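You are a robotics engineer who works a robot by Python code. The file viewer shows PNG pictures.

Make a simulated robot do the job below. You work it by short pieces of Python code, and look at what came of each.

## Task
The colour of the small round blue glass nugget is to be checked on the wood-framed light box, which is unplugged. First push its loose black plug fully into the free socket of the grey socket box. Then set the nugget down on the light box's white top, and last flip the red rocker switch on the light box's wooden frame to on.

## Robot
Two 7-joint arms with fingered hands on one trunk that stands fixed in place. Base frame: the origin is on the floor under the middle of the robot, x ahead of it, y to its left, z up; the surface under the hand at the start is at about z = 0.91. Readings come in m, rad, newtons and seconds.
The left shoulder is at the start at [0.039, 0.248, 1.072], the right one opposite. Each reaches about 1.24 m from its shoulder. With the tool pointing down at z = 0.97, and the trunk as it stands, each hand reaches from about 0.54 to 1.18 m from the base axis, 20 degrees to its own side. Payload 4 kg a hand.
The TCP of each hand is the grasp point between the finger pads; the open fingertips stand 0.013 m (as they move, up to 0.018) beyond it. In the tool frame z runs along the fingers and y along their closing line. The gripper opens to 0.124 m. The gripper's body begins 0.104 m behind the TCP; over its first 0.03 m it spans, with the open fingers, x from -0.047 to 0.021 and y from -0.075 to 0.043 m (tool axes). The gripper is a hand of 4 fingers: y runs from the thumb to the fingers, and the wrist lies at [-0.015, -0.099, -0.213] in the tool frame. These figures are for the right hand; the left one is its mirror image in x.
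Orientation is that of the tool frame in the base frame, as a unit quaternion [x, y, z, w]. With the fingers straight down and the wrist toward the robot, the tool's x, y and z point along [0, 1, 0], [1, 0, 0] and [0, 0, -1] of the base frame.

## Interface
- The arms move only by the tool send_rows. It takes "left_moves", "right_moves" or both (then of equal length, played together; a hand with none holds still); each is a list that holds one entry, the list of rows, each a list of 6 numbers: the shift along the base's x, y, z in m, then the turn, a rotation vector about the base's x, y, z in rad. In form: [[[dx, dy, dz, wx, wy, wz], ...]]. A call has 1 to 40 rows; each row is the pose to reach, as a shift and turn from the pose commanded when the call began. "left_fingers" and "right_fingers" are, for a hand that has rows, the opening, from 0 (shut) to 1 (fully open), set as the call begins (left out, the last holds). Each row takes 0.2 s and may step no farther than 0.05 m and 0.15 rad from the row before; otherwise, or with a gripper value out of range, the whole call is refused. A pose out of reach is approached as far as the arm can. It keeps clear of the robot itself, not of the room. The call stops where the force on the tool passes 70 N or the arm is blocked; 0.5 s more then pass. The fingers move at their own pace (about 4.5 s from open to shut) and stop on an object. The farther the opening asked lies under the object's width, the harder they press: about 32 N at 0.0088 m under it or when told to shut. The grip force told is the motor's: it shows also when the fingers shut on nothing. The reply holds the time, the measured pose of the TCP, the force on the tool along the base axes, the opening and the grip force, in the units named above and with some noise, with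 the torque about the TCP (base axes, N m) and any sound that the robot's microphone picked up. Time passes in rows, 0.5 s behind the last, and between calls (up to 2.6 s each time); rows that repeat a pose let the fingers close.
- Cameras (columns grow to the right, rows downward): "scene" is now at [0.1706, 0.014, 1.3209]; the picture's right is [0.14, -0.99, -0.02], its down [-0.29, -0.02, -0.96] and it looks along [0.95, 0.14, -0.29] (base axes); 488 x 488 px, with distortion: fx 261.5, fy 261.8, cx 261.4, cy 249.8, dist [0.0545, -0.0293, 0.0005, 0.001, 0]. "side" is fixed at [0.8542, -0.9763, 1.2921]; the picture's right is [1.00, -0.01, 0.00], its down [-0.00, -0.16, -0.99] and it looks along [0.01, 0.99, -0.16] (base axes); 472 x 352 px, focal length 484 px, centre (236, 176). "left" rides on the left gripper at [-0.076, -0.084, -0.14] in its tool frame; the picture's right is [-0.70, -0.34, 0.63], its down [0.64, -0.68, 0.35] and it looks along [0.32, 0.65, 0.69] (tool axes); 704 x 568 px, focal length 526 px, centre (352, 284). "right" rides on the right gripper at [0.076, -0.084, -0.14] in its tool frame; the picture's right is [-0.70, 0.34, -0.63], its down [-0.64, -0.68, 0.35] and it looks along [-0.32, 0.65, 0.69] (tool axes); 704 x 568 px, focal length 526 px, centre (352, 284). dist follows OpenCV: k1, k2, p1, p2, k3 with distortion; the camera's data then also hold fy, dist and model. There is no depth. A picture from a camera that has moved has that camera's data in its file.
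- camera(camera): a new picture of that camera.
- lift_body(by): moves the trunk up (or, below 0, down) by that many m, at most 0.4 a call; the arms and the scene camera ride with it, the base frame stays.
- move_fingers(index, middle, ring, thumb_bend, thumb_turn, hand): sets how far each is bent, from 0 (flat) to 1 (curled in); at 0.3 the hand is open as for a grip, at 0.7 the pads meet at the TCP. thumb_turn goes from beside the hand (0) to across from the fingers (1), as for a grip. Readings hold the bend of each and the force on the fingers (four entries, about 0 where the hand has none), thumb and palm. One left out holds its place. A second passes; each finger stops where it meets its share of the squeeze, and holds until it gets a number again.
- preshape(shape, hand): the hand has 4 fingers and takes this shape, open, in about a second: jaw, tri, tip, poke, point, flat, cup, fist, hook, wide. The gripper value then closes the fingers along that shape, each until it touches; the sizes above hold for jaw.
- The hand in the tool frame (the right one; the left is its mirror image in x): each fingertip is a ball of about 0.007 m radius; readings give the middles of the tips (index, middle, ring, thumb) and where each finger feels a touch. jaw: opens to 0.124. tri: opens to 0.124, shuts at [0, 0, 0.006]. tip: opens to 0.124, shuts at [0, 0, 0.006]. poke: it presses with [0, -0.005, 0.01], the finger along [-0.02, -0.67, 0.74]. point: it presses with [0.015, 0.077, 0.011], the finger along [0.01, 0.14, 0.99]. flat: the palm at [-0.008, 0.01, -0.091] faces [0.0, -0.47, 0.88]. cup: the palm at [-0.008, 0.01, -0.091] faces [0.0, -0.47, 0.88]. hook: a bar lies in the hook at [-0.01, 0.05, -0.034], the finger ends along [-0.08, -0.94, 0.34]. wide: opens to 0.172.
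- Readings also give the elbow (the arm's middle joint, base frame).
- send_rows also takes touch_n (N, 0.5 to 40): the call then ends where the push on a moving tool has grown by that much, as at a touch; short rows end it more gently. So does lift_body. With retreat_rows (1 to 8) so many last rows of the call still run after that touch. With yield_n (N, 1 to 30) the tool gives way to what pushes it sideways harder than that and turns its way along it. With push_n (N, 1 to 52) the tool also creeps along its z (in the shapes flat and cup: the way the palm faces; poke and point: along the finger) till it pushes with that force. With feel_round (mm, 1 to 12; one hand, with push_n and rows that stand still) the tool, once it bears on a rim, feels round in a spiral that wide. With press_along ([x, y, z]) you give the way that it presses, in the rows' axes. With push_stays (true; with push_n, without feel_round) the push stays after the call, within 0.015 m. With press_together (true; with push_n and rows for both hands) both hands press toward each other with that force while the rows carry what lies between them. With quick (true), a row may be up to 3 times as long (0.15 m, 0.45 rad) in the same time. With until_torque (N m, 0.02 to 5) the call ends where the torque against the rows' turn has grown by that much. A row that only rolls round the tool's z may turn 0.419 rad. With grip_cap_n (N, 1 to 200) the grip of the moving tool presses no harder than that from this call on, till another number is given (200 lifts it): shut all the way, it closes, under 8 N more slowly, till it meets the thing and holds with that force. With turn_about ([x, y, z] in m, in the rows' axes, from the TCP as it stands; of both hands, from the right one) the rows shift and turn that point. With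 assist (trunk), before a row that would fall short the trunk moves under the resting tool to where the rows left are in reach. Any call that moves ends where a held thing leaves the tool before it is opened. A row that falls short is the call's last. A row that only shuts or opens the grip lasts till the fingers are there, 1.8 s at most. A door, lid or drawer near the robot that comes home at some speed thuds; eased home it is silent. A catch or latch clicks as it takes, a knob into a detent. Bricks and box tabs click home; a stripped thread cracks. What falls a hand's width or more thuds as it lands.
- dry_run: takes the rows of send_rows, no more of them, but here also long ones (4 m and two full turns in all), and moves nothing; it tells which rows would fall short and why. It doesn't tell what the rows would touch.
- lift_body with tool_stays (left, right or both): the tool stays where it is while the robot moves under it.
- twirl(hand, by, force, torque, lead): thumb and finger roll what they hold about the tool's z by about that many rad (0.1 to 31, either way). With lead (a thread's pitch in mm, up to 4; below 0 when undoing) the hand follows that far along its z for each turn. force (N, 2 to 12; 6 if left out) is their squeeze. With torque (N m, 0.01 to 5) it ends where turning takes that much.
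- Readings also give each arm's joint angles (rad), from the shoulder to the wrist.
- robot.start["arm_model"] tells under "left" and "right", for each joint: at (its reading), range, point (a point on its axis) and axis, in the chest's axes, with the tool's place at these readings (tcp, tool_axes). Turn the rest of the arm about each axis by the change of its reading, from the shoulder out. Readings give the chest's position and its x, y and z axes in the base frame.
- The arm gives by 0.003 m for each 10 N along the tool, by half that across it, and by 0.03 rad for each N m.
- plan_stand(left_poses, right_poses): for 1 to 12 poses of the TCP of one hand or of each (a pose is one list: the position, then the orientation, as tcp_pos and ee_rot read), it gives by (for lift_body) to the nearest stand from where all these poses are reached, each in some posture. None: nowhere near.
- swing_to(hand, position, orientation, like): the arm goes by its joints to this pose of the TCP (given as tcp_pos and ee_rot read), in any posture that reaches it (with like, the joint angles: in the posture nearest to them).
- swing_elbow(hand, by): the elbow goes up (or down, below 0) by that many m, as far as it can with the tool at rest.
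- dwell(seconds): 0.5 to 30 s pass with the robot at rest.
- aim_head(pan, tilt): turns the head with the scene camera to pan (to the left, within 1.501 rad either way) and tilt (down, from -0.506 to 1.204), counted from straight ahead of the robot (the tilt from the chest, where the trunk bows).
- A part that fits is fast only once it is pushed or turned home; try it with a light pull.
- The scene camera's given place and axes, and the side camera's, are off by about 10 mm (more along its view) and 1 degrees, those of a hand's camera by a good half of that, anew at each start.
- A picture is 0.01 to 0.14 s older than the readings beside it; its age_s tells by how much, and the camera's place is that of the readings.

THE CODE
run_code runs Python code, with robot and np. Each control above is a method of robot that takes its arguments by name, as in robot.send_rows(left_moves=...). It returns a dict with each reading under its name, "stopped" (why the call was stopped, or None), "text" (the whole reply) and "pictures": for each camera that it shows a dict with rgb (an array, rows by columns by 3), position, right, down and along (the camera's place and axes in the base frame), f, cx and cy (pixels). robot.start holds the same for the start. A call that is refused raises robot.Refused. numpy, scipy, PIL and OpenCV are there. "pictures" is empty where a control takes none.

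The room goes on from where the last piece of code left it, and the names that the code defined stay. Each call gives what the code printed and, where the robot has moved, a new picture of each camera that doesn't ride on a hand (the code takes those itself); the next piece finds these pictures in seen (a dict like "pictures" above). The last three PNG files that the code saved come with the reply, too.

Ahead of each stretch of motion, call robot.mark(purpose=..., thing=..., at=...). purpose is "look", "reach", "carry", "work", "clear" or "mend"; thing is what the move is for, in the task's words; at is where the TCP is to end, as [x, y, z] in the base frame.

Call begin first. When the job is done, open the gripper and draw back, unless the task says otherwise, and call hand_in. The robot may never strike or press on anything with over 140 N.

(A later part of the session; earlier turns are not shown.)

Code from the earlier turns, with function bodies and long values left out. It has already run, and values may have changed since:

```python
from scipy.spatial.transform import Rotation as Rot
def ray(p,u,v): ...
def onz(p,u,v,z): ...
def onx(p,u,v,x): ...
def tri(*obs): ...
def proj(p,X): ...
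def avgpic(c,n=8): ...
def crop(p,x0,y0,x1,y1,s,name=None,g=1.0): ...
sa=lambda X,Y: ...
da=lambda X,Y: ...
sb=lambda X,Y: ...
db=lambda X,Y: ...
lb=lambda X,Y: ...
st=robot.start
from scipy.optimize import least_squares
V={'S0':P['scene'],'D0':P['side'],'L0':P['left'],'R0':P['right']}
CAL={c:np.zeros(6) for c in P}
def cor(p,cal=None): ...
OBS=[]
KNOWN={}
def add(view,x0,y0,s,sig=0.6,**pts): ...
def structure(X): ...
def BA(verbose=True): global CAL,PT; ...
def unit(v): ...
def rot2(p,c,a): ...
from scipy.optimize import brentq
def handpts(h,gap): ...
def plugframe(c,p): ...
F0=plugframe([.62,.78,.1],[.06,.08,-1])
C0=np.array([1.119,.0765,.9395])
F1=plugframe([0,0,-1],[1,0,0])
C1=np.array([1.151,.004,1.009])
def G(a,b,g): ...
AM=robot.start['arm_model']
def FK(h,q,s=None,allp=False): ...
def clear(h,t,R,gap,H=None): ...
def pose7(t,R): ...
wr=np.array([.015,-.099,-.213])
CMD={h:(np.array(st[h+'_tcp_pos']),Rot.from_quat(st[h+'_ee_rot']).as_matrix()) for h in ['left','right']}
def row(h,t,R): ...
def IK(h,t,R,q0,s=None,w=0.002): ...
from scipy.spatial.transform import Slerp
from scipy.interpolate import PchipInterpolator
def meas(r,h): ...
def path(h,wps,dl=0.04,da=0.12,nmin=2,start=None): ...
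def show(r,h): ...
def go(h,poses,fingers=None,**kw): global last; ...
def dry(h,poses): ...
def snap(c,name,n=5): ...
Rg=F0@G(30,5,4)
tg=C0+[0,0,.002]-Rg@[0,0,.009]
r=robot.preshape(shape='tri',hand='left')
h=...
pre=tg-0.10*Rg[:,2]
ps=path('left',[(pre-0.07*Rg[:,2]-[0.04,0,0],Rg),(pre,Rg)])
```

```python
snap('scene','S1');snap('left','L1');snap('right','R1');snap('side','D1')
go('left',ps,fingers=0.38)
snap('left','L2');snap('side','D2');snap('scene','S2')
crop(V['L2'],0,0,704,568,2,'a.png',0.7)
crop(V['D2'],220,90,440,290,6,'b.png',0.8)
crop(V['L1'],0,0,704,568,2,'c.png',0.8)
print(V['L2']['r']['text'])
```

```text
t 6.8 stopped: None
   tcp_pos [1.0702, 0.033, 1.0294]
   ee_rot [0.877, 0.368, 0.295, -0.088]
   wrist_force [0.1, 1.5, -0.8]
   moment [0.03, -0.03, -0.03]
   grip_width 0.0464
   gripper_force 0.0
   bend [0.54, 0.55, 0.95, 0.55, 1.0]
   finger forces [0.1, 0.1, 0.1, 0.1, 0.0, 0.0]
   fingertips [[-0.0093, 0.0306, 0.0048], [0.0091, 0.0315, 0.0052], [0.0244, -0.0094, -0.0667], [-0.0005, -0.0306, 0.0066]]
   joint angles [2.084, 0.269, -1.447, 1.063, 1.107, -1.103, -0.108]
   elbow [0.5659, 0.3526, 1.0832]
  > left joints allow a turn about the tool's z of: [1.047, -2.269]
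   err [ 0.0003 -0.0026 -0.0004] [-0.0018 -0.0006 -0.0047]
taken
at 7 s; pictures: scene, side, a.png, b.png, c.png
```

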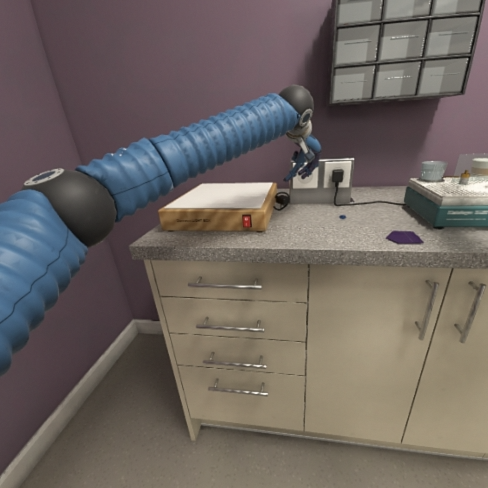

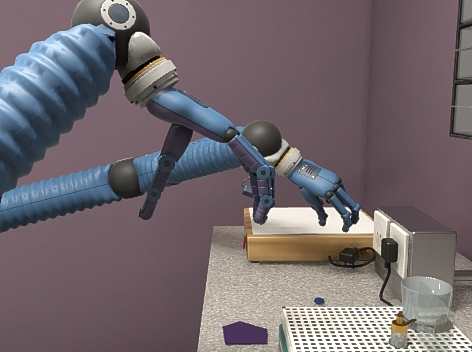

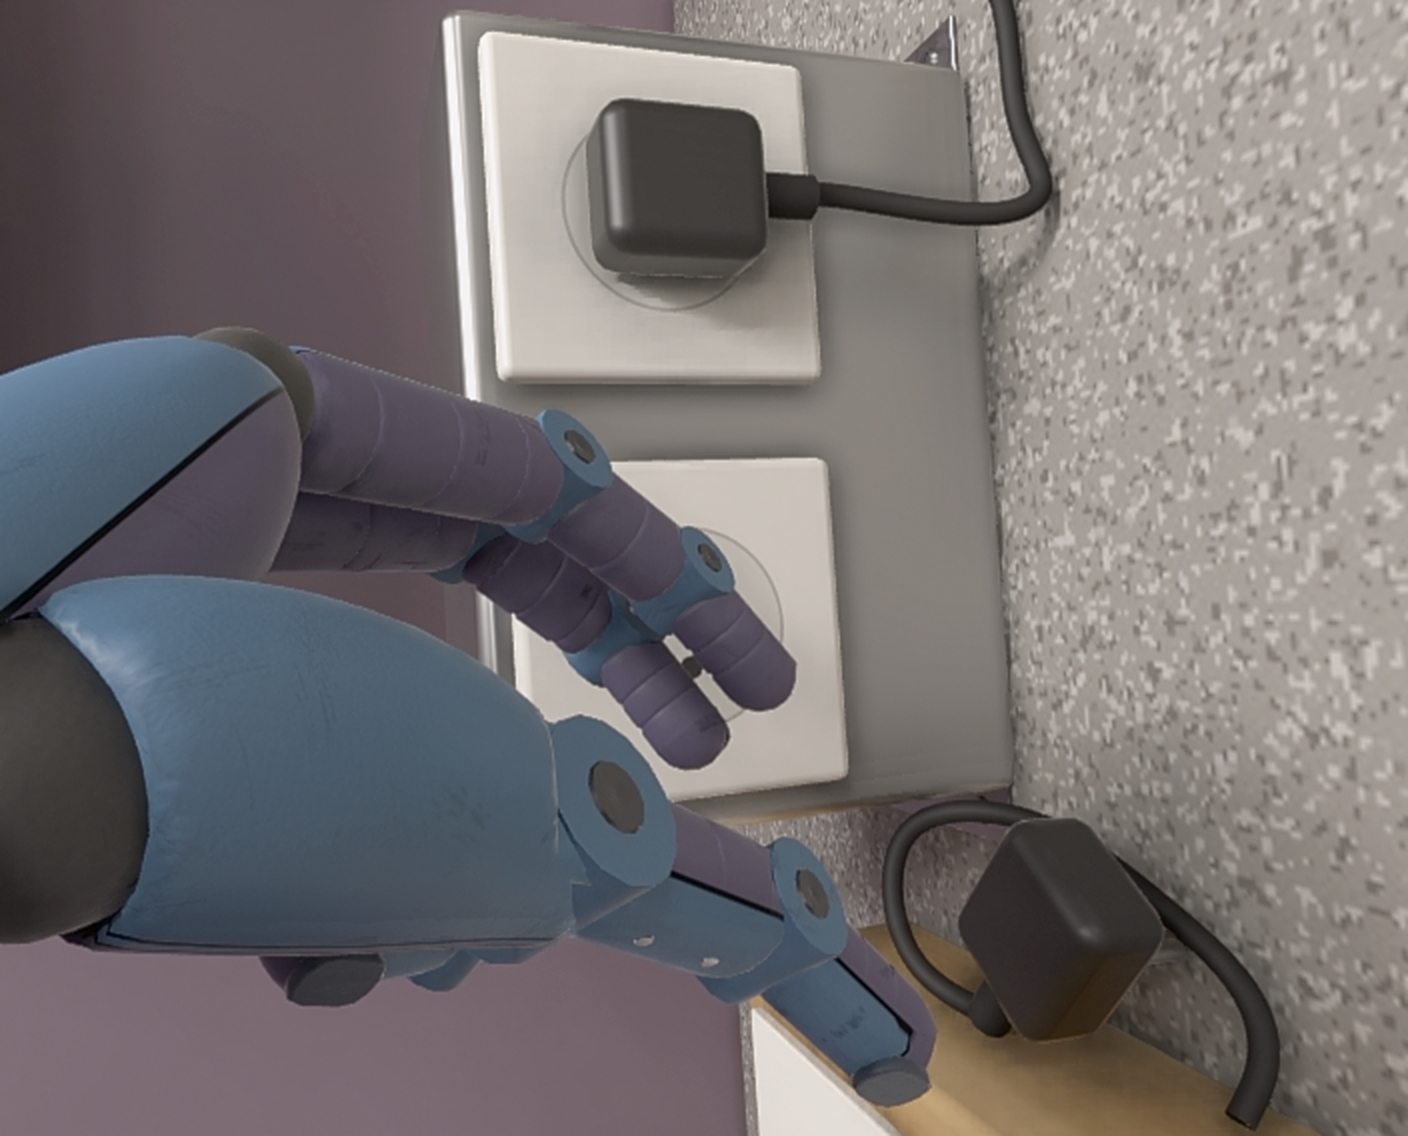

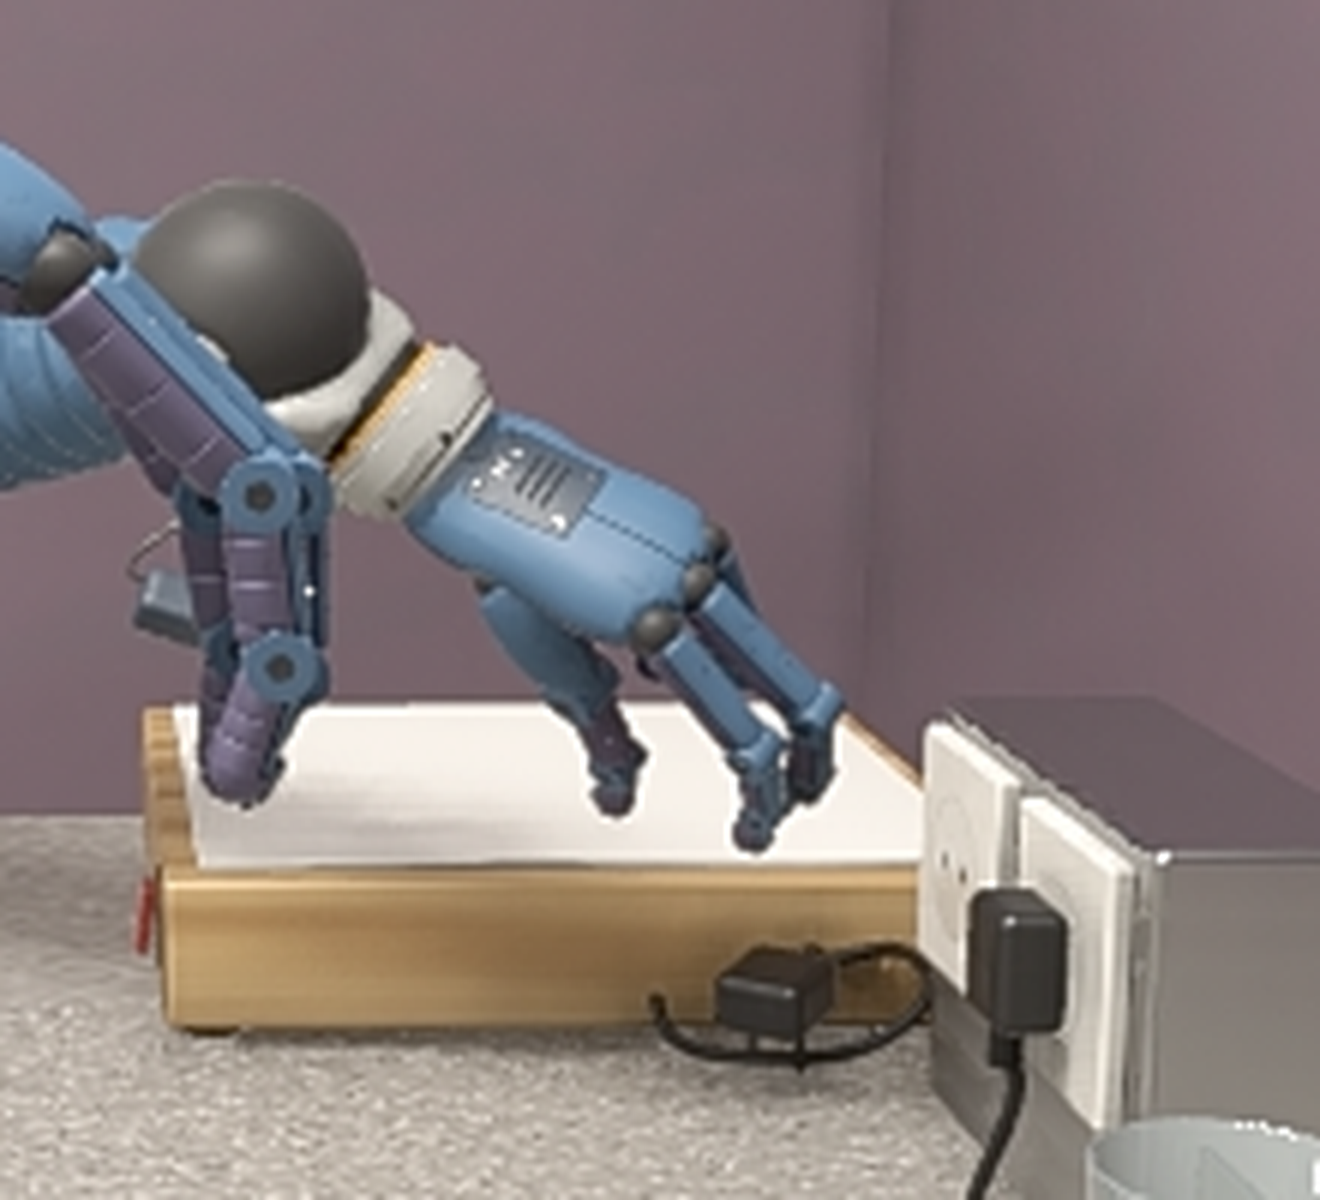

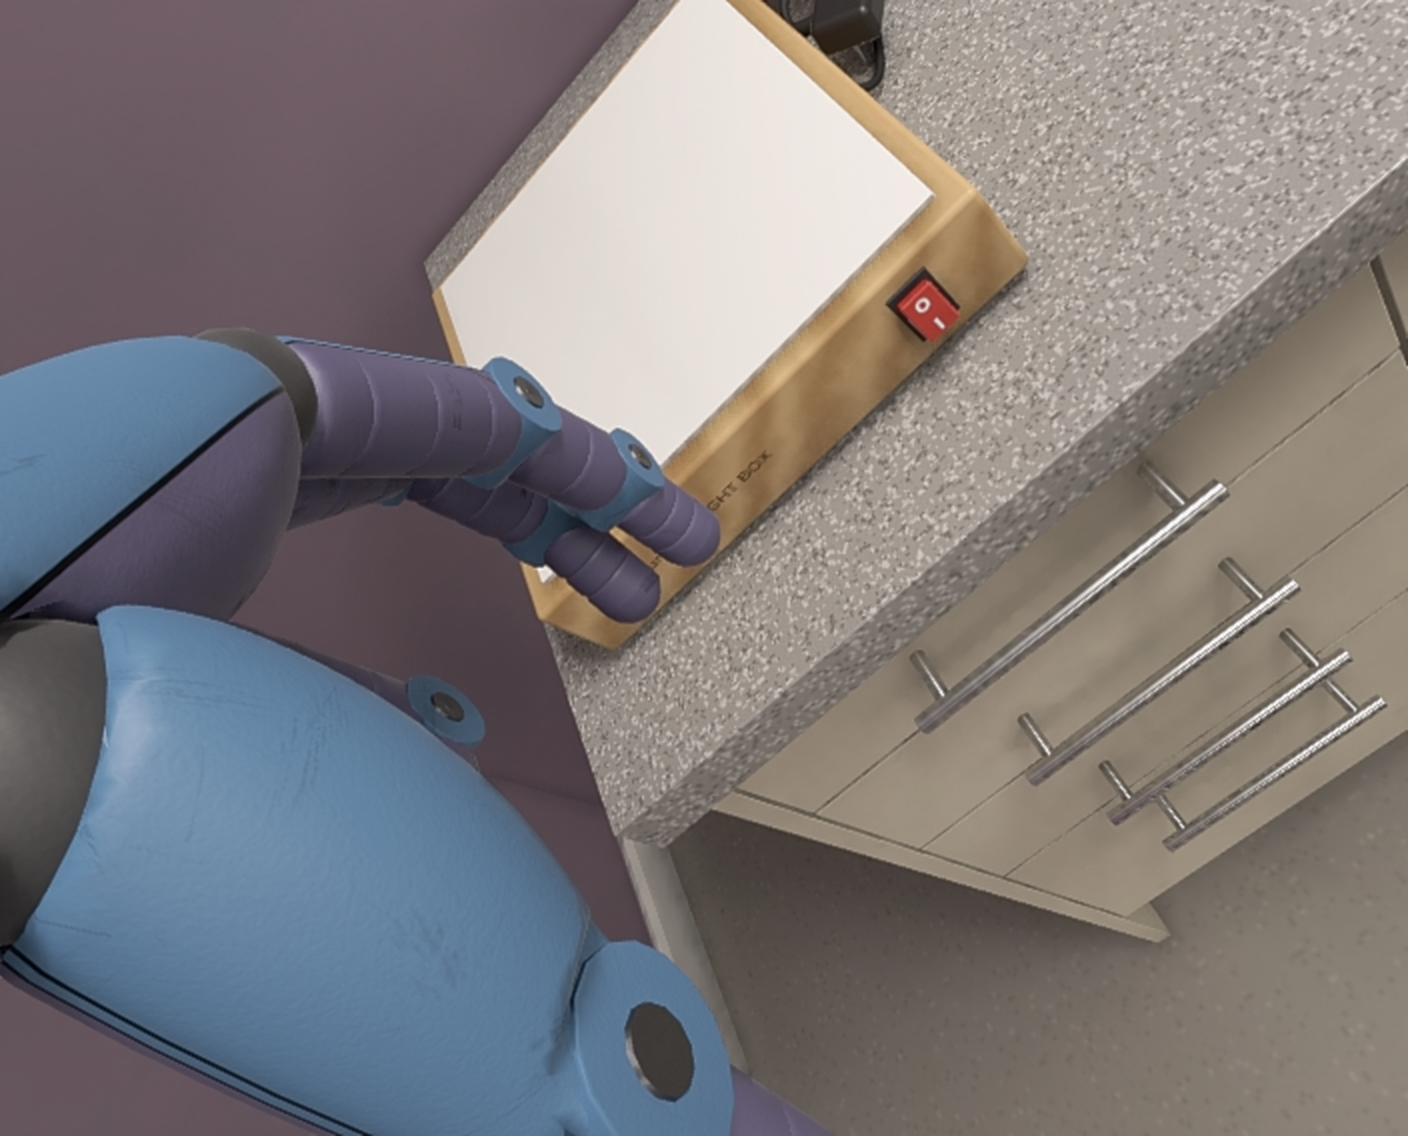

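```python
crop(V['L2'],410,380,660,568,6,'a.png',0.55)
crop(V['L2'],230,0,430,200,6,'b.png',0.6)
crop(V['L2'],290,210,440,410,6,'c.png',0.7)
print(V['L2']['r'].keys())
for i in range(3): print(robot.camera(camera='left')['pictures']['left']['position'])
t,R=meas(last,'left');p=V['L2'];print(R.T@(p['position']-t),R.T@np.stack([p['right'],p['down'],p['along']],1))
t,R=meas(st,'left');p=V['L0'];print(R.T@(p['position']-t),R.T@np.stack([p['right'],p['down'],p['along']],1))
t,R=meas(r,'left');p=V['L1'];print(R.T@(p['position']-t),R.T@np.stack([p['right'],p['down'],p['along']],1))
```

```text
dict_keys(['stopped', 'text', 'taken', 'pictures'])
[ 0.9052 -0.0029  1.0931]
[ 0.9052 -0.0029  1.0931]
[ 0.9052 -0.0029  1.0931]
[-0.0758 -0.0855 -0.1397] [[-0.6956  0.6458  0.3146]
 [-0.3375 -0.6804  0.6506]
 [ 0.6343  0.3463  0.6913]]
[-0.0789 -0.0844 -0.1404] [[-0.6968  0.6442  0.3156]
 [-0.3362 -0.6819  0.6496]
 [ 0.6336  0.3465  0.6917]]
[-0.0772 -0.0847 -0.1403] [[-0.6964  0.6445  0.3157]
 [-0.3347 -0.6808  0.6516]
 [ 0.6348  0.348   0.6898]]
at 7 s; pictures: a.png, b.png, c.png
```

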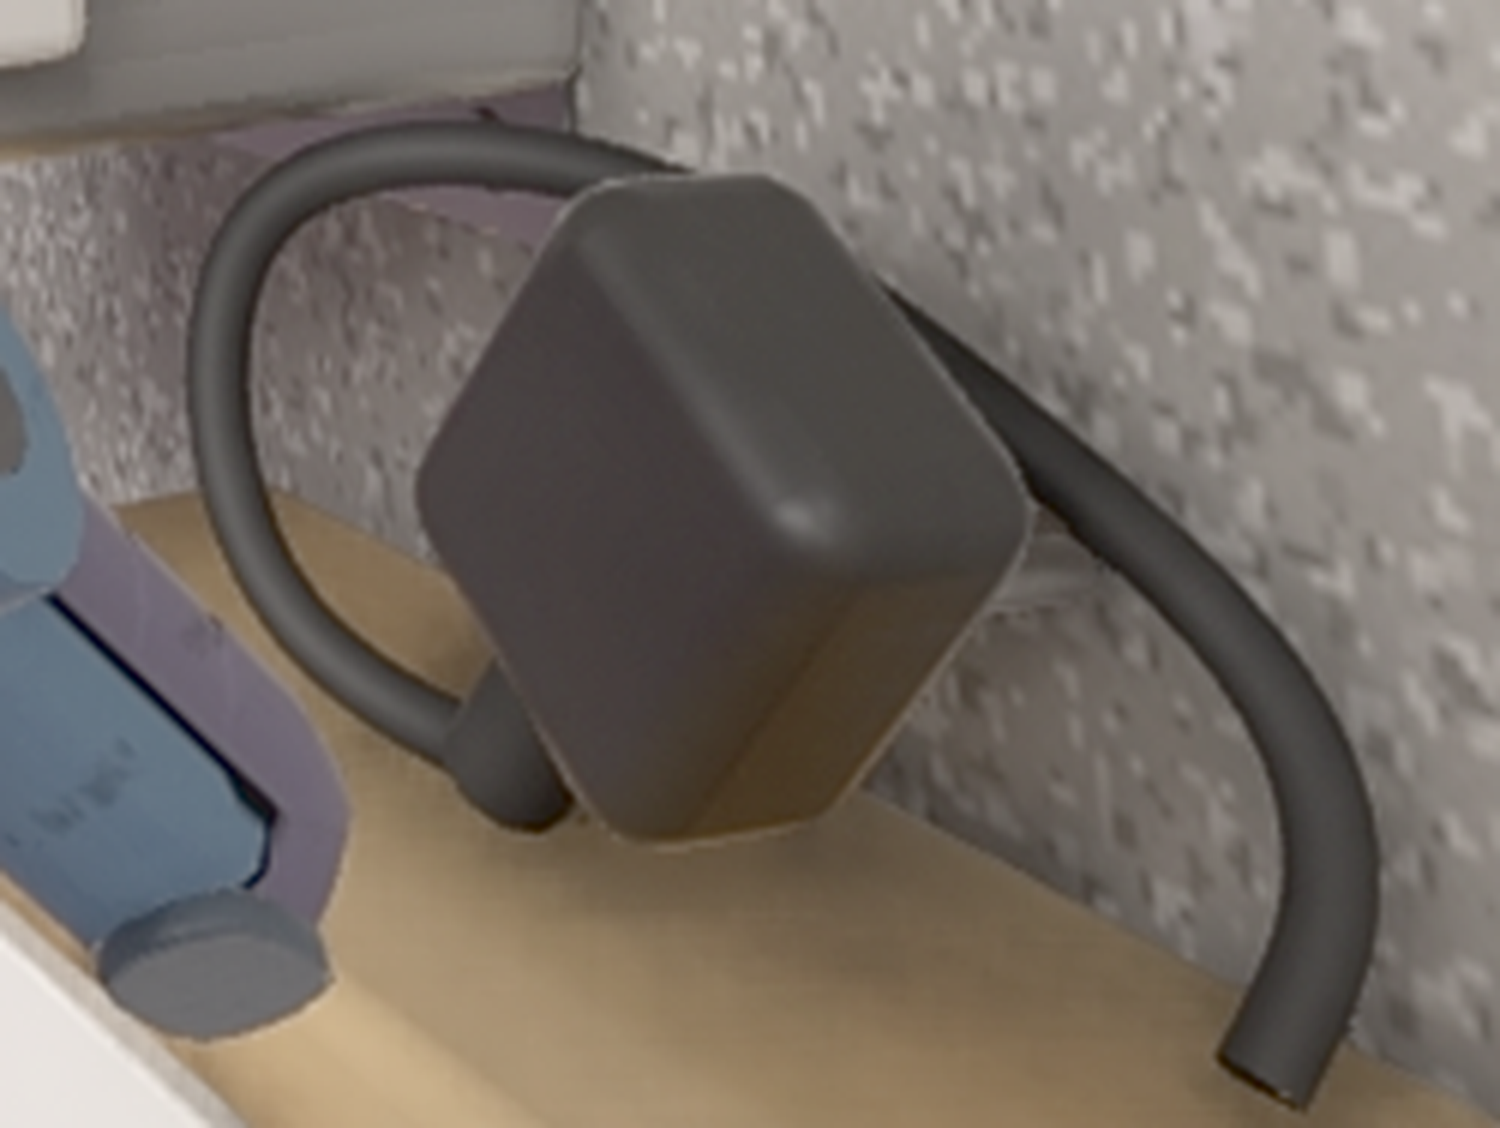

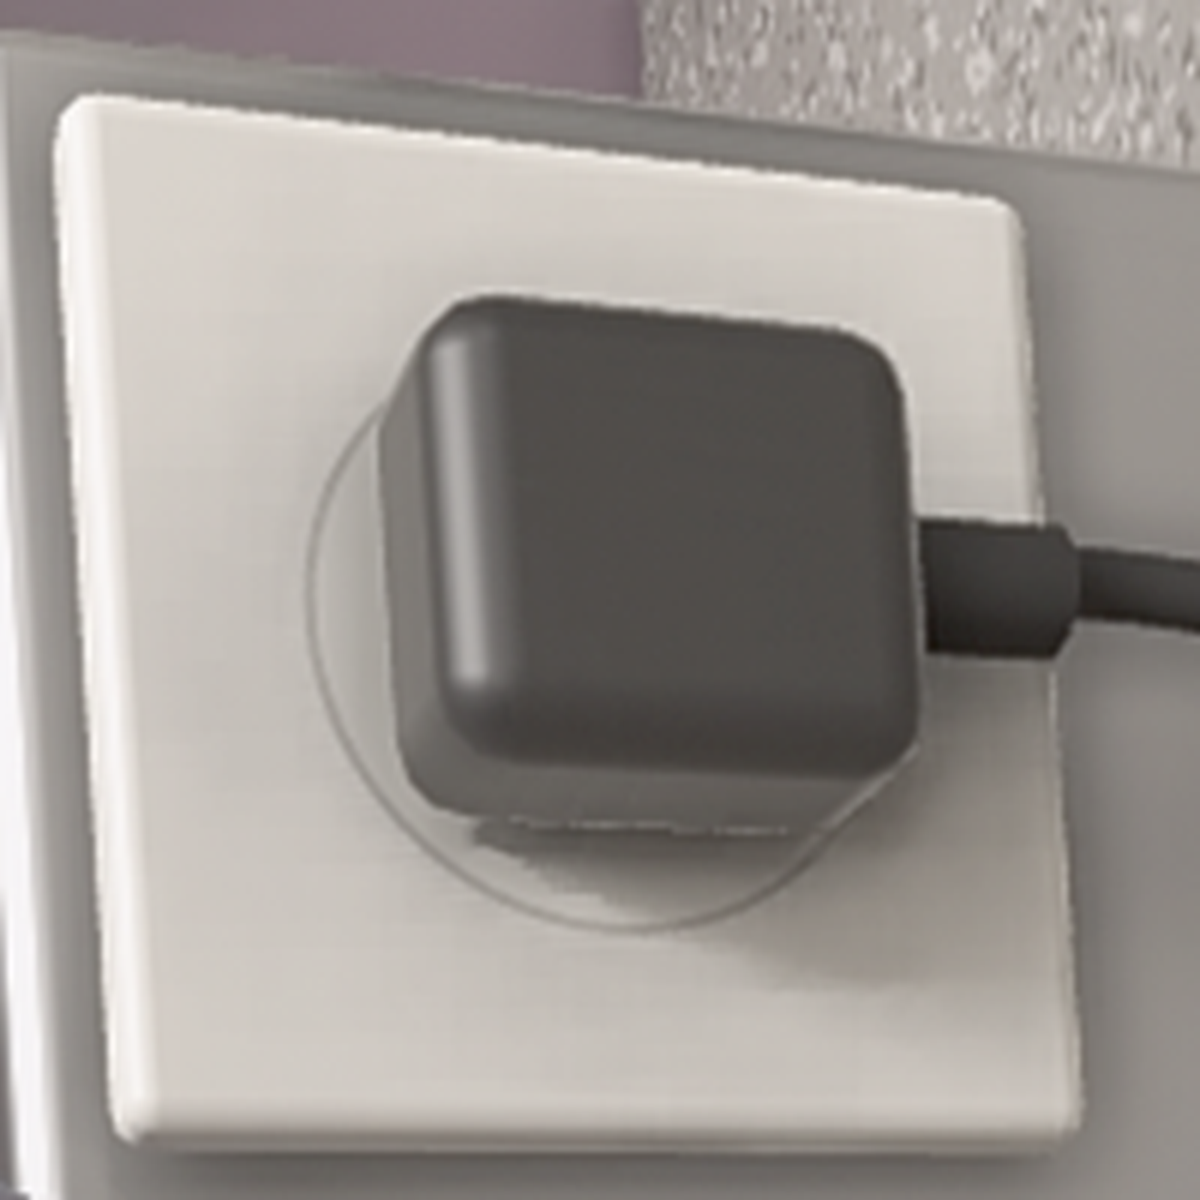

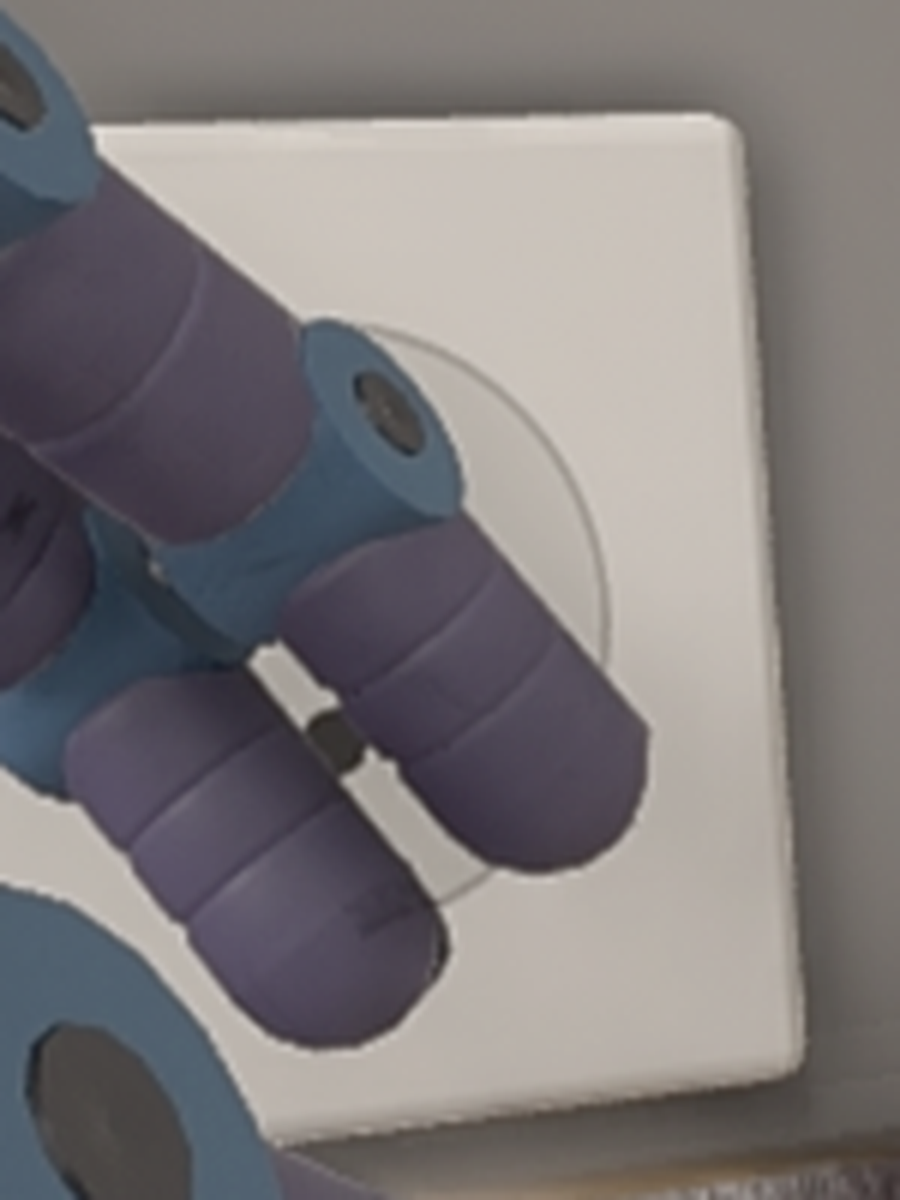

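```python
M0=np.array([[-0.6964,0.6445,0.3157],[-0.3362,-0.681,0.6505],[0.6343,0.3465,0.6912]]);U,_,Vt=np.linalg.svd(M0);M0=U@Vt
m0=np.array([-.076,-.084,-.14])
def attach(name,r):
    t,R=meas(r,'left');p=V[name];p.setdefault('given',p['position'].copy());M=R@M0
    p['position']=t+R@m0;p['right'],p['down'],p['along']=M.T;p['tcp']=(t,R);p['read']=r
attach('L0',st);attach('L1',r);attach('L2',last);r2=last
V['T']=dict(cam='left',position=m0,right=M0[:,0],down=M0[:,1],along=M0[:,2],f=526.4,cx=352.,cy=284.)
OBS[:]=[o for o in OBS if not(o[0]=='L0' and o[1].startswith('lt'))]
add('T',0,0,2,sig=1.5,a0=(688,539),a1=(631,594),b0=(762,657),b1=(692,740),b3=(897,1052))
for n,x in dict(a0=st['left_fingertips'][0],a1=st['left_fingertips'][1],b0=r2['left_fingertips'][0],b1=r2['left_fingertips'][1],b3=r2['left_fingertips'][3]).items(): KNOWN[n]=(np.array(x),0.0007)
OBS[:]=[o for o in OBS if o[1] not in('b0','b1')]
add('T',290,210,6,sig=1.5,b0=(545,765),b1=(335,940))
add('L1',0,0,2,wFR=(935,195),wBL=(441,290),wFL=(544,584),swO=(922,305),swI=(939,324))
add('L2',230,0,6,sig=1.5,p2TR=(72,92),p2BR=(1020,200))
add('L2',290,210,6,sig=1.5,p1BL=(806,1068))
add('L2',290,210,6,sig=0.5,h1=(335,742))
add('L2',0,0,2,sig=1,wBR=(751,1001))
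add('D2',220,90,6,sig=0.7,c0=(753,833),c3=(614,798))
t,R=meas(r2,'left')
for i in [0,3]: KNOWN['c%d'%i]=(t+R@r2['left_fingertips'][i],0.001)
DV={}
def cor(p,cal=None,dv=None):
    x=(cal or CAL)[p['cam']]
    if dv is None: dv=p.get('dv')
    if dv is not None: x=x+dv
    M=np.stack([p['right'],p['down'],p['along']],1)
    U,_,Vt=np.linalg.svd(M);M=U@Vt
    q=dict(p);q['position']=np.array(p['position'])+M@x[:3]
    M2=M@Rot.from_rotvec(x[3:]).as_matrix()
    q['right'],q['down'],q['along']=M2[:,0],M2[:,1],M2[:,2];return q
BA()
```

```text
scene [-0.0022  0.0076  0.0048 -0.0113 -0.0075 -0.0021] [0.0028 0.0023 0.0031 0.0029 0.0033 0.0034]
side [-0.0019 -0.0008  0.0037 -0.0005  0.0036 -0.0005] [0.0019 0.0017 0.0031 0.0019 0.0021 0.0022]
left [-0.0036 -0.0026  0.0047  0.0101  0.0006  0.001 ] [0.0006 0.0007 0.0016 0.0022 0.002  0.002 ]
right [ 0.0014 -0.0048  0.0102 -0.007   0.0021 -0.0082] [0.0015 0.0016 0.0041 0.006  0.0054 0.0051]
h1 [1.1595 0.0095 1.0113] [0.0018 0.0005 0.0007]
h2 [ 1.1599 -0.0096  1.0113] [0.0019 0.0023 0.0008]
nug [ 1.0174 -0.1123  0.9147] [0.0016 0.0021 0.0014]
p1BL [1.1605 0.0409 0.9701] [0.0016 0.0009 0.0009]
p1TL [1.1604 0.041  1.0523] [0.0016 0.001  0.0009]
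p2BR [ 1.1618 -0.1475  0.97  ] [0.0015 0.0009 0.0009]
p2TR [ 1.1618 -0.1475  1.0524] [0.0015 0.0009 0.0008]
swI [0.8811 0.1543 0.938 ] [0.0033 0.0008 0.0034]
swO [0.8821 0.1539 0.9538] [0.0032 0.0008 0.0032]
wBL [1.2175 0.3914 0.978 ] [0.0022 0.0017 0.001 ]
wBR [1.2183 0.1176 0.9784] [0.0023 0.0011 0.001 ]
wFL [0.903  0.391  0.9778] [0.0014 0.0012 0.0011]
wFR [0.9035 0.1174 0.9781] [0.0013 0.0007 0.001 ]
[('L1', 'wBL', [-2.4, -1.7])]
at 7 s; pictures: none, as the robot has not moved
```

```python
def sdf_box(Q,hs,r):
    q=np.abs(Q)-(hs-r);return np.linalg.norm(np.maximum(q,0),axis=-1)+np.minimum(q.max(-1),0)-r
def sil(p,uv,C,F,hs,r):
    uv=np.array(uv,float)
    d=p['along']+np.outer((uv[:,0]-p['cx'])/p['f'],p['right'])+np.outer((uv[:,1]-p['cy'])/p['f'],p['down']);d/=np.linalg.norm(d,axis=1)[:,None]
    o=(p['position']-C)@F;d=d@F;s0=-d@o;L=np.linalg.norm(hs)*1.2
    lo,hi=s0-L,s0+L
    for i in range(45):
        a=lo+(hi-lo)*.382;b=lo+(hi-lo)*.618
        m=sdf_box(o+d*a[:,None],hs,r)<sdf_box(o+d*b[:,None],hs,r)
        hi=np.where(m,b,hi);lo=np.where(m,lo,a)
    return sdf_box(o+d*lo[:,None],hs,r)/s0*p['f']
def px(x0,y0,s,pts): return np.array(pts)/s+[x0,y0]
SIL={'L2':px(410,380,6,[(700,174),(770,178),(812,208),(850,258),(940,370),(1028,510),(1015,562),(960,640),(900,725),(845,795),(800,820),(720,837),(650,843),(605,822),(540,730),(470,610),(425,530),(418,480),(460,395),(520,290),(565,215),(610,183)]),
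'L0':px(415,15,11,[(450,373),(540,340),(650,308),(700,345),(730,420),(722,520),(708,600),(620,650),(520,680),(440,695),(390,640),(365,575),(375,480),(395,405)]),
'D0':px(320,235,18,[(345,400),(355,320),(420,270),(490,228),(700,330),(695,410),(640,470),(480,495),(380,470)])}
SIL2={'L2':px(230,0,6,[(490,296),(600,304),(720,315),(840,329),(890,360),(908,430),(914,510),(921,700),(905,765),(850,808),(790,832),(640,826),(470,817),(415,790),(397,730),(386,570),(379,425),(405,365),(440,318)]),
'D0':px(365,200,11,[(180,520),(185,450),(250,420),(330,450),(362,520),(356,640),(310,688),(200,645)])}
def fitboth():
    def un(x): return C0+x[:3],Rot.from_rotvec(x[3:6]).as_matrix()@F0,x[6:9],x[9],x[10:13]
    def f(x):
        C,F,hs,r,C2=un(x)
        return np.concatenate([sil(cor(V[v]),uv,C,F,hs,r)*(1 if v=='L2' else .5) for v,uv in SIL.items()]+[sil(cor(V[v]),uv,C2,F1,hs,r)*(1 if v=='L2' else .5) for v,uv in SIL2.items()])
    s=least_squares(f,np.r_[np.zeros(6),.019,.016,.01,.004,1.15,-.106,1.011],x_scale=.01,diff_step=None,jac='3-point');print(s.fun.round(1));return un(s.x)
Cp,Fp,HS,RAD,C2=fitboth();print(Cp,'\n',Fp,'\n',HS*2,RAD,C2)
```

```text
[ 0.3  0.  -0.1 -0.2  0.1  0.1 -0.   0.2  0.5  0.2 -0.4 -0.2 -0.3 -0.1
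  0.4  0.3 -0.  -0.2 -0.2 -0.1 -0.3  0.1  0.3  0.3  0.2 -0.1 -0.4 -0.4
 -0.7 -0.6 -0.6 -0.7 -0.4  0.1  0.2  0.2 -0.2 -0.2 -0.3 -0.2 -0.2 -0.2
 -0.1 -0.2 -0.3 -0.3  0.1  0.3  0.1  0.3  0.1  0.3 -0.6  0.4 -0.2 -0.1
  0.1 -0.1  0.3 -0.2  0.   0.2  0.3 -0.4 -0.3 -0.3 -0.3 -0.2 -0.1 -0.1
  0.  -0.2]
[1.1175 0.0735 0.9413] 
 [[ 0.605   0.7931  0.0707]
 [ 0.7891 -0.609   0.0799]
 [ 0.1065  0.0075 -0.9943]] 
 [0.0401 0.0363 0.0239] 0.006423915687991118 [ 1.1469 -0.105   1.0117]
at 7 s; pictures: none, as the robot has not moved
```

```python
L2,D2=cor(V['L2']),cor(V['D2']);t,R=meas(r2,'left')
for n,a,b in [('iPIP',(555,478),(757,755)),('mPIP',(472,528),(822,707)),('iDIP',(685,585),(760,812)),('mDIP',(618,632),(818,775)),('tIP',(775,925),(625,757)),('tMCP',(585,835),(590,685))]:
    X,e=tri((L2,a[0]/2,a[1]/2),(D2,220+b[0]/6,90+b[1]/6));print(n,R.T@(X-t),e)
print('cord exit',tri((L2,410+1262/6,380+1082/6),(cor(V['D0']),320+168/18,235+385/18)))
print('frame BR top',onz(L2,410+118/6,380+505/6,.976),onz(cor(V['L0']),370+182/6,197/6,.976),onz(cor(V['L0']),370+600/6,560/6,.976))
print('sb bottom FL',onz(L2,410+575/6,380+75/6,.911), 'FR',onz(L2,962/2,72/2,.911))
print('plug2 cord',onz(L2,1040/2,190/2,.913))
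```

```text
iPIP [-0.0128  0.0545 -0.041 ] [0.0003, 0.0003]
mPIP [ 0.0111  0.0666 -0.0389] [0.0017, 0.0017]
iDIP [-0.0121  0.0442 -0.0115] [0.0008, 0.0008]
mDIP [ 0.0099  0.0536 -0.0062] [0.001, 0.001]
tIP [-0.0007 -0.0173 -0.014 ] [0.0014, 0.0014]
tMCP [-0.004  -0.013  -0.0537] [0.0017, 0.0017]
cord exit (array([1.0793, 0.1036, 0.9289]), [0.0001, 0.0001])
frame BR top [1.1476 0.0762 0.976 ] [1.227  0.1044 0.976 ] [1.025  0.1021 0.976 ]
sb bottom FL [1.173  0.0524 0.911 ] FR [ 1.1723 -0.1581  0.911 ]
plug2 cord [ 1.1388 -0.1094  0.913 ]
at 7 s; pictures: none, as the robot has not moved
```

```python
T=cor(V['T'])
for n,u,v,x in [('IP near face',812,893,-.010),('IP mid',772,935,-.001),('tip',897,1052,-.0005),('nail',891,1082,-.0005),('MCP face',616,797,-.016),('MCP mid',572,850,-.004)]: print(n,onx(T,u/2,v/2,x))
BOX={'table':([.8,-1,0],[1.4,.5,.910]),'lb':([.891,.1035,.9],[1.23,.405,.977]),'sb':([1.171,-.158,.9],[1.245,.0525,1.06]),'pl':([1.159,-.148,.970],[1.172,.041,1.0525]),'plug2':([1.135,-.123,.975],[1.162,-.087,1.032]),'grinder':([.89,-.56,.9],[1.16,-.30,1.0]),'cup':([1.04,-.42,.9],[1.13,-.33,1.06])}
# left hand joints at bend .3 (A) and .55 (B)
JA={'i':[[-.012,.028,-.094],[-.011,.067,-.050],[-.010,.073,-.018],[-.0086,.069,.005]],'m':[[.010,.033,-.097],[.010,.081,-.053],[.009,.080,-.016],[.009,.069,.005]],'t':[[-.012,-.023,-.114],[-.007,-.043,-.065],[-.003,-.059,-.025],[0,-.069,.001]]}
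JB={'i':[[-.012,.028,-.094],[-.012,.0545,-.041],[-.011,.044,-.0115],[-.0093,.0306,.005]],'m':[[.010,.033,-.097],[.010,.0666,-.040],[.0095,.0536,-.007],[.009,.0315,.005]],'t':[[-.012,-.023,-.114],[-.004,-.014,-.057],[-.001,-.018,-.016],[-.0005,-.0306,.0066]]}
RR={'i':[.011,.009,.008,.007],'m':[.011,.009,.008,.007],'t':[.016,.012,.0085,.0078]}
def fing(k,y):
    A,B=np.array(JA[k]),np.array(JB[k]);s=(y-A[3,1])/(B[3,1]-A[3,1]);J=A+(B-A)*s;r=RR[k]
    return np.array([[*(J[i]*(1-u)+J[i+1]*u),r[i]*(1-u)+r[i+1]*u] for i in range(3) for u in np.linspace(0,1,8)])
BODY=np.array([[x,.02-.08*s,-.105-.045*s,.016] for x in[.032,.012,-.008] for s in np.linspace(0,1,5)]+[[.015,-.075,-.16,.04],[.015,-.099,-.213,.05],[-.076,-.084,-.145,.025],[.028,.035,-.04,.009],[.026,.005,-.04,.009]])
def hand(yf,yt): return np.vstack([fing('i',yf),fing('m',yf+.001),fing('t',yt),BODY])
def dplug(H,t,R,C=None,F=None):
    C=Cp if C is None else C;F=Fp if F is None else F
    return (sdf_box((H[:,:3]@R.T+t-C)@F,HS,0.002)-H[:,3]).min()
def grasp(a,b,g,dc,depth,shift,mf=.004,mt=.002):
    R=Fp@G(a,b,g)
    def tt(yf):
        t=Cp+Fp@[dc,HS[1]+.007+mf,-HS[2]+depth]-R@[0,yf,.005]
        for i in range(3): t=t+Fp[:,1]*(mf-dplug(np.vstack([fing('i',yf),fing('m',yf+.001)]),t,R))
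        return t
    yf=brentq(lambda yf:dplug(fing('t',2*shift-yf),tt(yf),R)-mt,.022+shift,.06+shift)
    return tt(yf),R,yf,2*shift-yf
sh=FK('left',r2['left_joint angles'],r2,True)[2][1];print(sh)
for shift in [0,.02]:
 for a in [25,35,45]:
  for b in [-10,0,10]:
    for g in [0,10]:
      t,R,yf,yt=grasp(a,b,g,-.002,.011,shift);H=hand(yf,yt);c=clear('left',t,R,0,H)
      t_,R_,yf_,yt_=grasp(a,b,0,-.002,.011,shift,0,0);R1=F1@Fp.T@R_;t1=np.array([1.147,0,1.0113])+F1@Fp.T@(t_-Cp)
      print(shift,a,b,g,round(yf,3),round(yt,3),{k:c[k] for k in['lb','sb','pl']},clear('left',t1,R1,0,hand(yf_,yt_))['pl'],round(np.linalg.norm(t1+R1@wr-sh),3))
```

```text
IP near face [-0.01   -0.0177 -0.0146]
IP mid [-0.001  -0.0186 -0.0136]
tip [-0.0005 -0.0344  0.0075]
nail [-0.0005 -0.0389  0.0019]
MCP face [-0.016  -0.0168 -0.0592]
MCP mid [-0.004  -0.0145 -0.054 ]
[0.0689 0.2459 0.9603]
0 25 -10 0 0.031 -0.031 {'lb': (8.0, 71), 'sb': (-4.3, 31), 'pl': (-15.3, 33)} (2.0, 23) 0.921
0 25 -10 10 0.032 -0.032 {'lb': (-0.0, 71), 'sb': (0.7, 31), 'pl': (-11.3, 31)} (2.0, 23) 0.921
0 25 0 0 0.033 -0.033 {'lb': (1.2, 71), 'sb': (4.7, 31), 'pl': (-7.3, 31)} (2.0, 23) 0.95
0 25 0 10 0.033 -0.033 {'lb': (-6.8, 71), 'sb': (6.2, 39), 'pl': (-4.5, 36)} (2.0, 23) 0.95
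0 25 10 0 0.034 -0.034 {'lb': (-3.4, 71), 'sb': (8.4, 39), 'pl': (-2.1, 37)} (-6.2, 71) 0.984
0 25 10 10 0.034 -0.034 {'lb': (-11.3, 71), 'sb': (9.5, 39), 'pl': (-0.2, 37)} (-6.2, 71) 0.984
0 35 -10 0 0.032 -0.032 {'lb': (8.2, 71), 'sb': (0.2, 31), 'pl': (-11.8, 31)} (0.6, 23) 0.944
0 35 -10 10 0.032 -0.032 {'lb': (0.2, 71), 'sb': (4.8, 39), 'pl': (-6.4, 34)} (0.6, 23) 0.944
0 35 0 0 0.034 -0.034 {'lb': (0.4, 71), 'sb': (6.9, 39), 'pl': (-3.8, 36)} (0.6, 23) 0.971
0 35 0 10 0.034 -0.034 {'lb': (-7.4, 71), 'sb': (8.4, 39), 'pl': (-0.7, 36)} (0.6, 23) 0.971
0 35 10 0 0.034 -0.034 {'lb': (-4.9, 71), 'sb': (10.4, 39), 'pl': (0.8, 37)} (-5.2, 71) 1.001
0 35 10 10 0.034 -0.034 {'lb': (-12.4, 71), 'sb': (12.0, 39), 'pl': (3.1, 38)} (-5.2, 71) 1.001
0 45 -10 0 0.033 -0.033 {'lb': (8.1, 71), 'sb': (4.5, 31), 'pl': (-7.5, 31)} (-0.6, 23) 0.974
0 45 -10 10 0.033 -0.033 {'lb': (-0.1, 71), 'sb': (6.8, 39), 'pl': (-2.1, 34)} (-0.6, 23) 0.974
0 45 0 0 0.034 -0.034 {'lb': (-0.7, 71), 'sb': (8.8, 39), 'pl': (-0.3, 36)} (-0.6, 23) 0.997
0 45 0 10 0.034 -0.034 {'lb': (-8.2, 71), 'sb': (10.7, 39), 'pl': (3.4, 36)} (-0.6, 23) 0.997
0 45 10 0 0.034 -0.034 {'lb': (-6.2, 71), 'sb': (12.3, 39), 'pl': (3.9, 37)} (-3.9, 71) 1.023
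0 45 10 10 0.034 -0.034 {'lb': (-13.2, 71), 'sb': (14.4, 39), 'pl': (6.4, 38)} (-3.9, 71) 1.023
0.02 25 -10 0 0.053 -0.013 {'lb': (5.2, 71), 'sb': (8.2, 31), 'pl': (-3.8, 31)} (2.1, 23) 0.925
0.02 25 -10 10 0.053 -0.013 {'lb': (-3.1, 71), 'sb': (9.1, 39), 'pl': (-1.5, 36)} (2.1, 23) 0.925
0.02 25 0 0 0.055 -0.015 {'lb': (-1.8, 71), 'sb': (12.0, 39), 'pl': (1.4, 38)} (0.9, 71) 0.958
0.02 25 0 10 0.055 -0.015 {'lb': (-10.4, 71), 'sb': (12.8, 39), 'pl': (2.5, 38)} (0.9, 71) 0.958
0.02 25 10 0 0.055 -0.015 {'lb': (-5.5, 71), 'sb': (15.4, 39), 'pl': (5.0, 38)} (-9.1, 71) 0.995
0.02 25 10 10 0.055 -0.015 {'lb': (-13.8, 71), 'sb': (16.0, 39), 'pl': (5.3, 39)} (-9.1, 71) 0.995
0.02 35 -10 0 0.054 -0.014 {'lb': (5.2, 71), 'sb': (10.2, 39), 'pl': (-0.4, 36)} (0.8, 23) 0.949
0.02 35 -10 10 0.054 -0.014 {'lb': (-3.1, 71), 'sb': (11.5, 39), 'pl': (2.2, 37)} (0.8, 23) 0.949
0.02 35 0 0 0.055 -0.015 {'lb': (-2.8, 71), 'sb': (14.2, 39), 'pl': (4.2, 38)} (0.8, 23) 0.979
0.02 35 0 10 0.055 -0.015 {'lb': (-11.0, 71), 'sb': (15.5, 39), 'pl': (5.9, 38)} (0.8, 23) 0.979
0.02 35 10 0 0.055 -0.015 {'lb': (-7.3, 71), 'sb': (17.7, 39), 'pl': (7.1, 39)} (-7.8, 71) 1.012
0.02 35 10 10 0.055 -0.015 {'lb': (-15.2, 71), 'sb': (18.2, 46), 'pl': (8.3, 39)} (-7.8, 71) 1.012
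0.02 45 -10 0 0.055 -0.015 {'lb': (4.8, 71), 'sb': (12.4, 39), 'pl': (3.1, 36)} (-0.4, 23) 0.979
0.02 45 -10 10 0.055 -0.015 {'lb': (-3.8, 71), 'sb': (14.2, 39), 'pl': (6.1, 37)} (-0.4, 23) 0.979
0.02 45 0 0 0.055 -0.015 {'lb': (-3.6, 71), 'sb': (16.3, 39), 'pl': (7.2, 38)} (-0.4, 23) 1.005
0.02 45 0 10 0.055 -0.015 {'lb': (-11.6, 71), 'sb': (18.1, 39), 'pl': (9.0, 39)} (-0.4, 23) 1.005
0.02 45 10 0 0.055 -0.015 {'lb': (-8.9, 71), 'sb': (19.9, 39), 'pl': (9.7, 39)} (-6.2, 71) 1.033
0.02 45 10 10 0.055 -0.015 {'lb': (-16.5, 71), 'sb': (19.2, 47), 'pl': (11.3, 39)} (-6.2, 71) 1.033
at 7 s; pictures: none, as the robot has not moved
```

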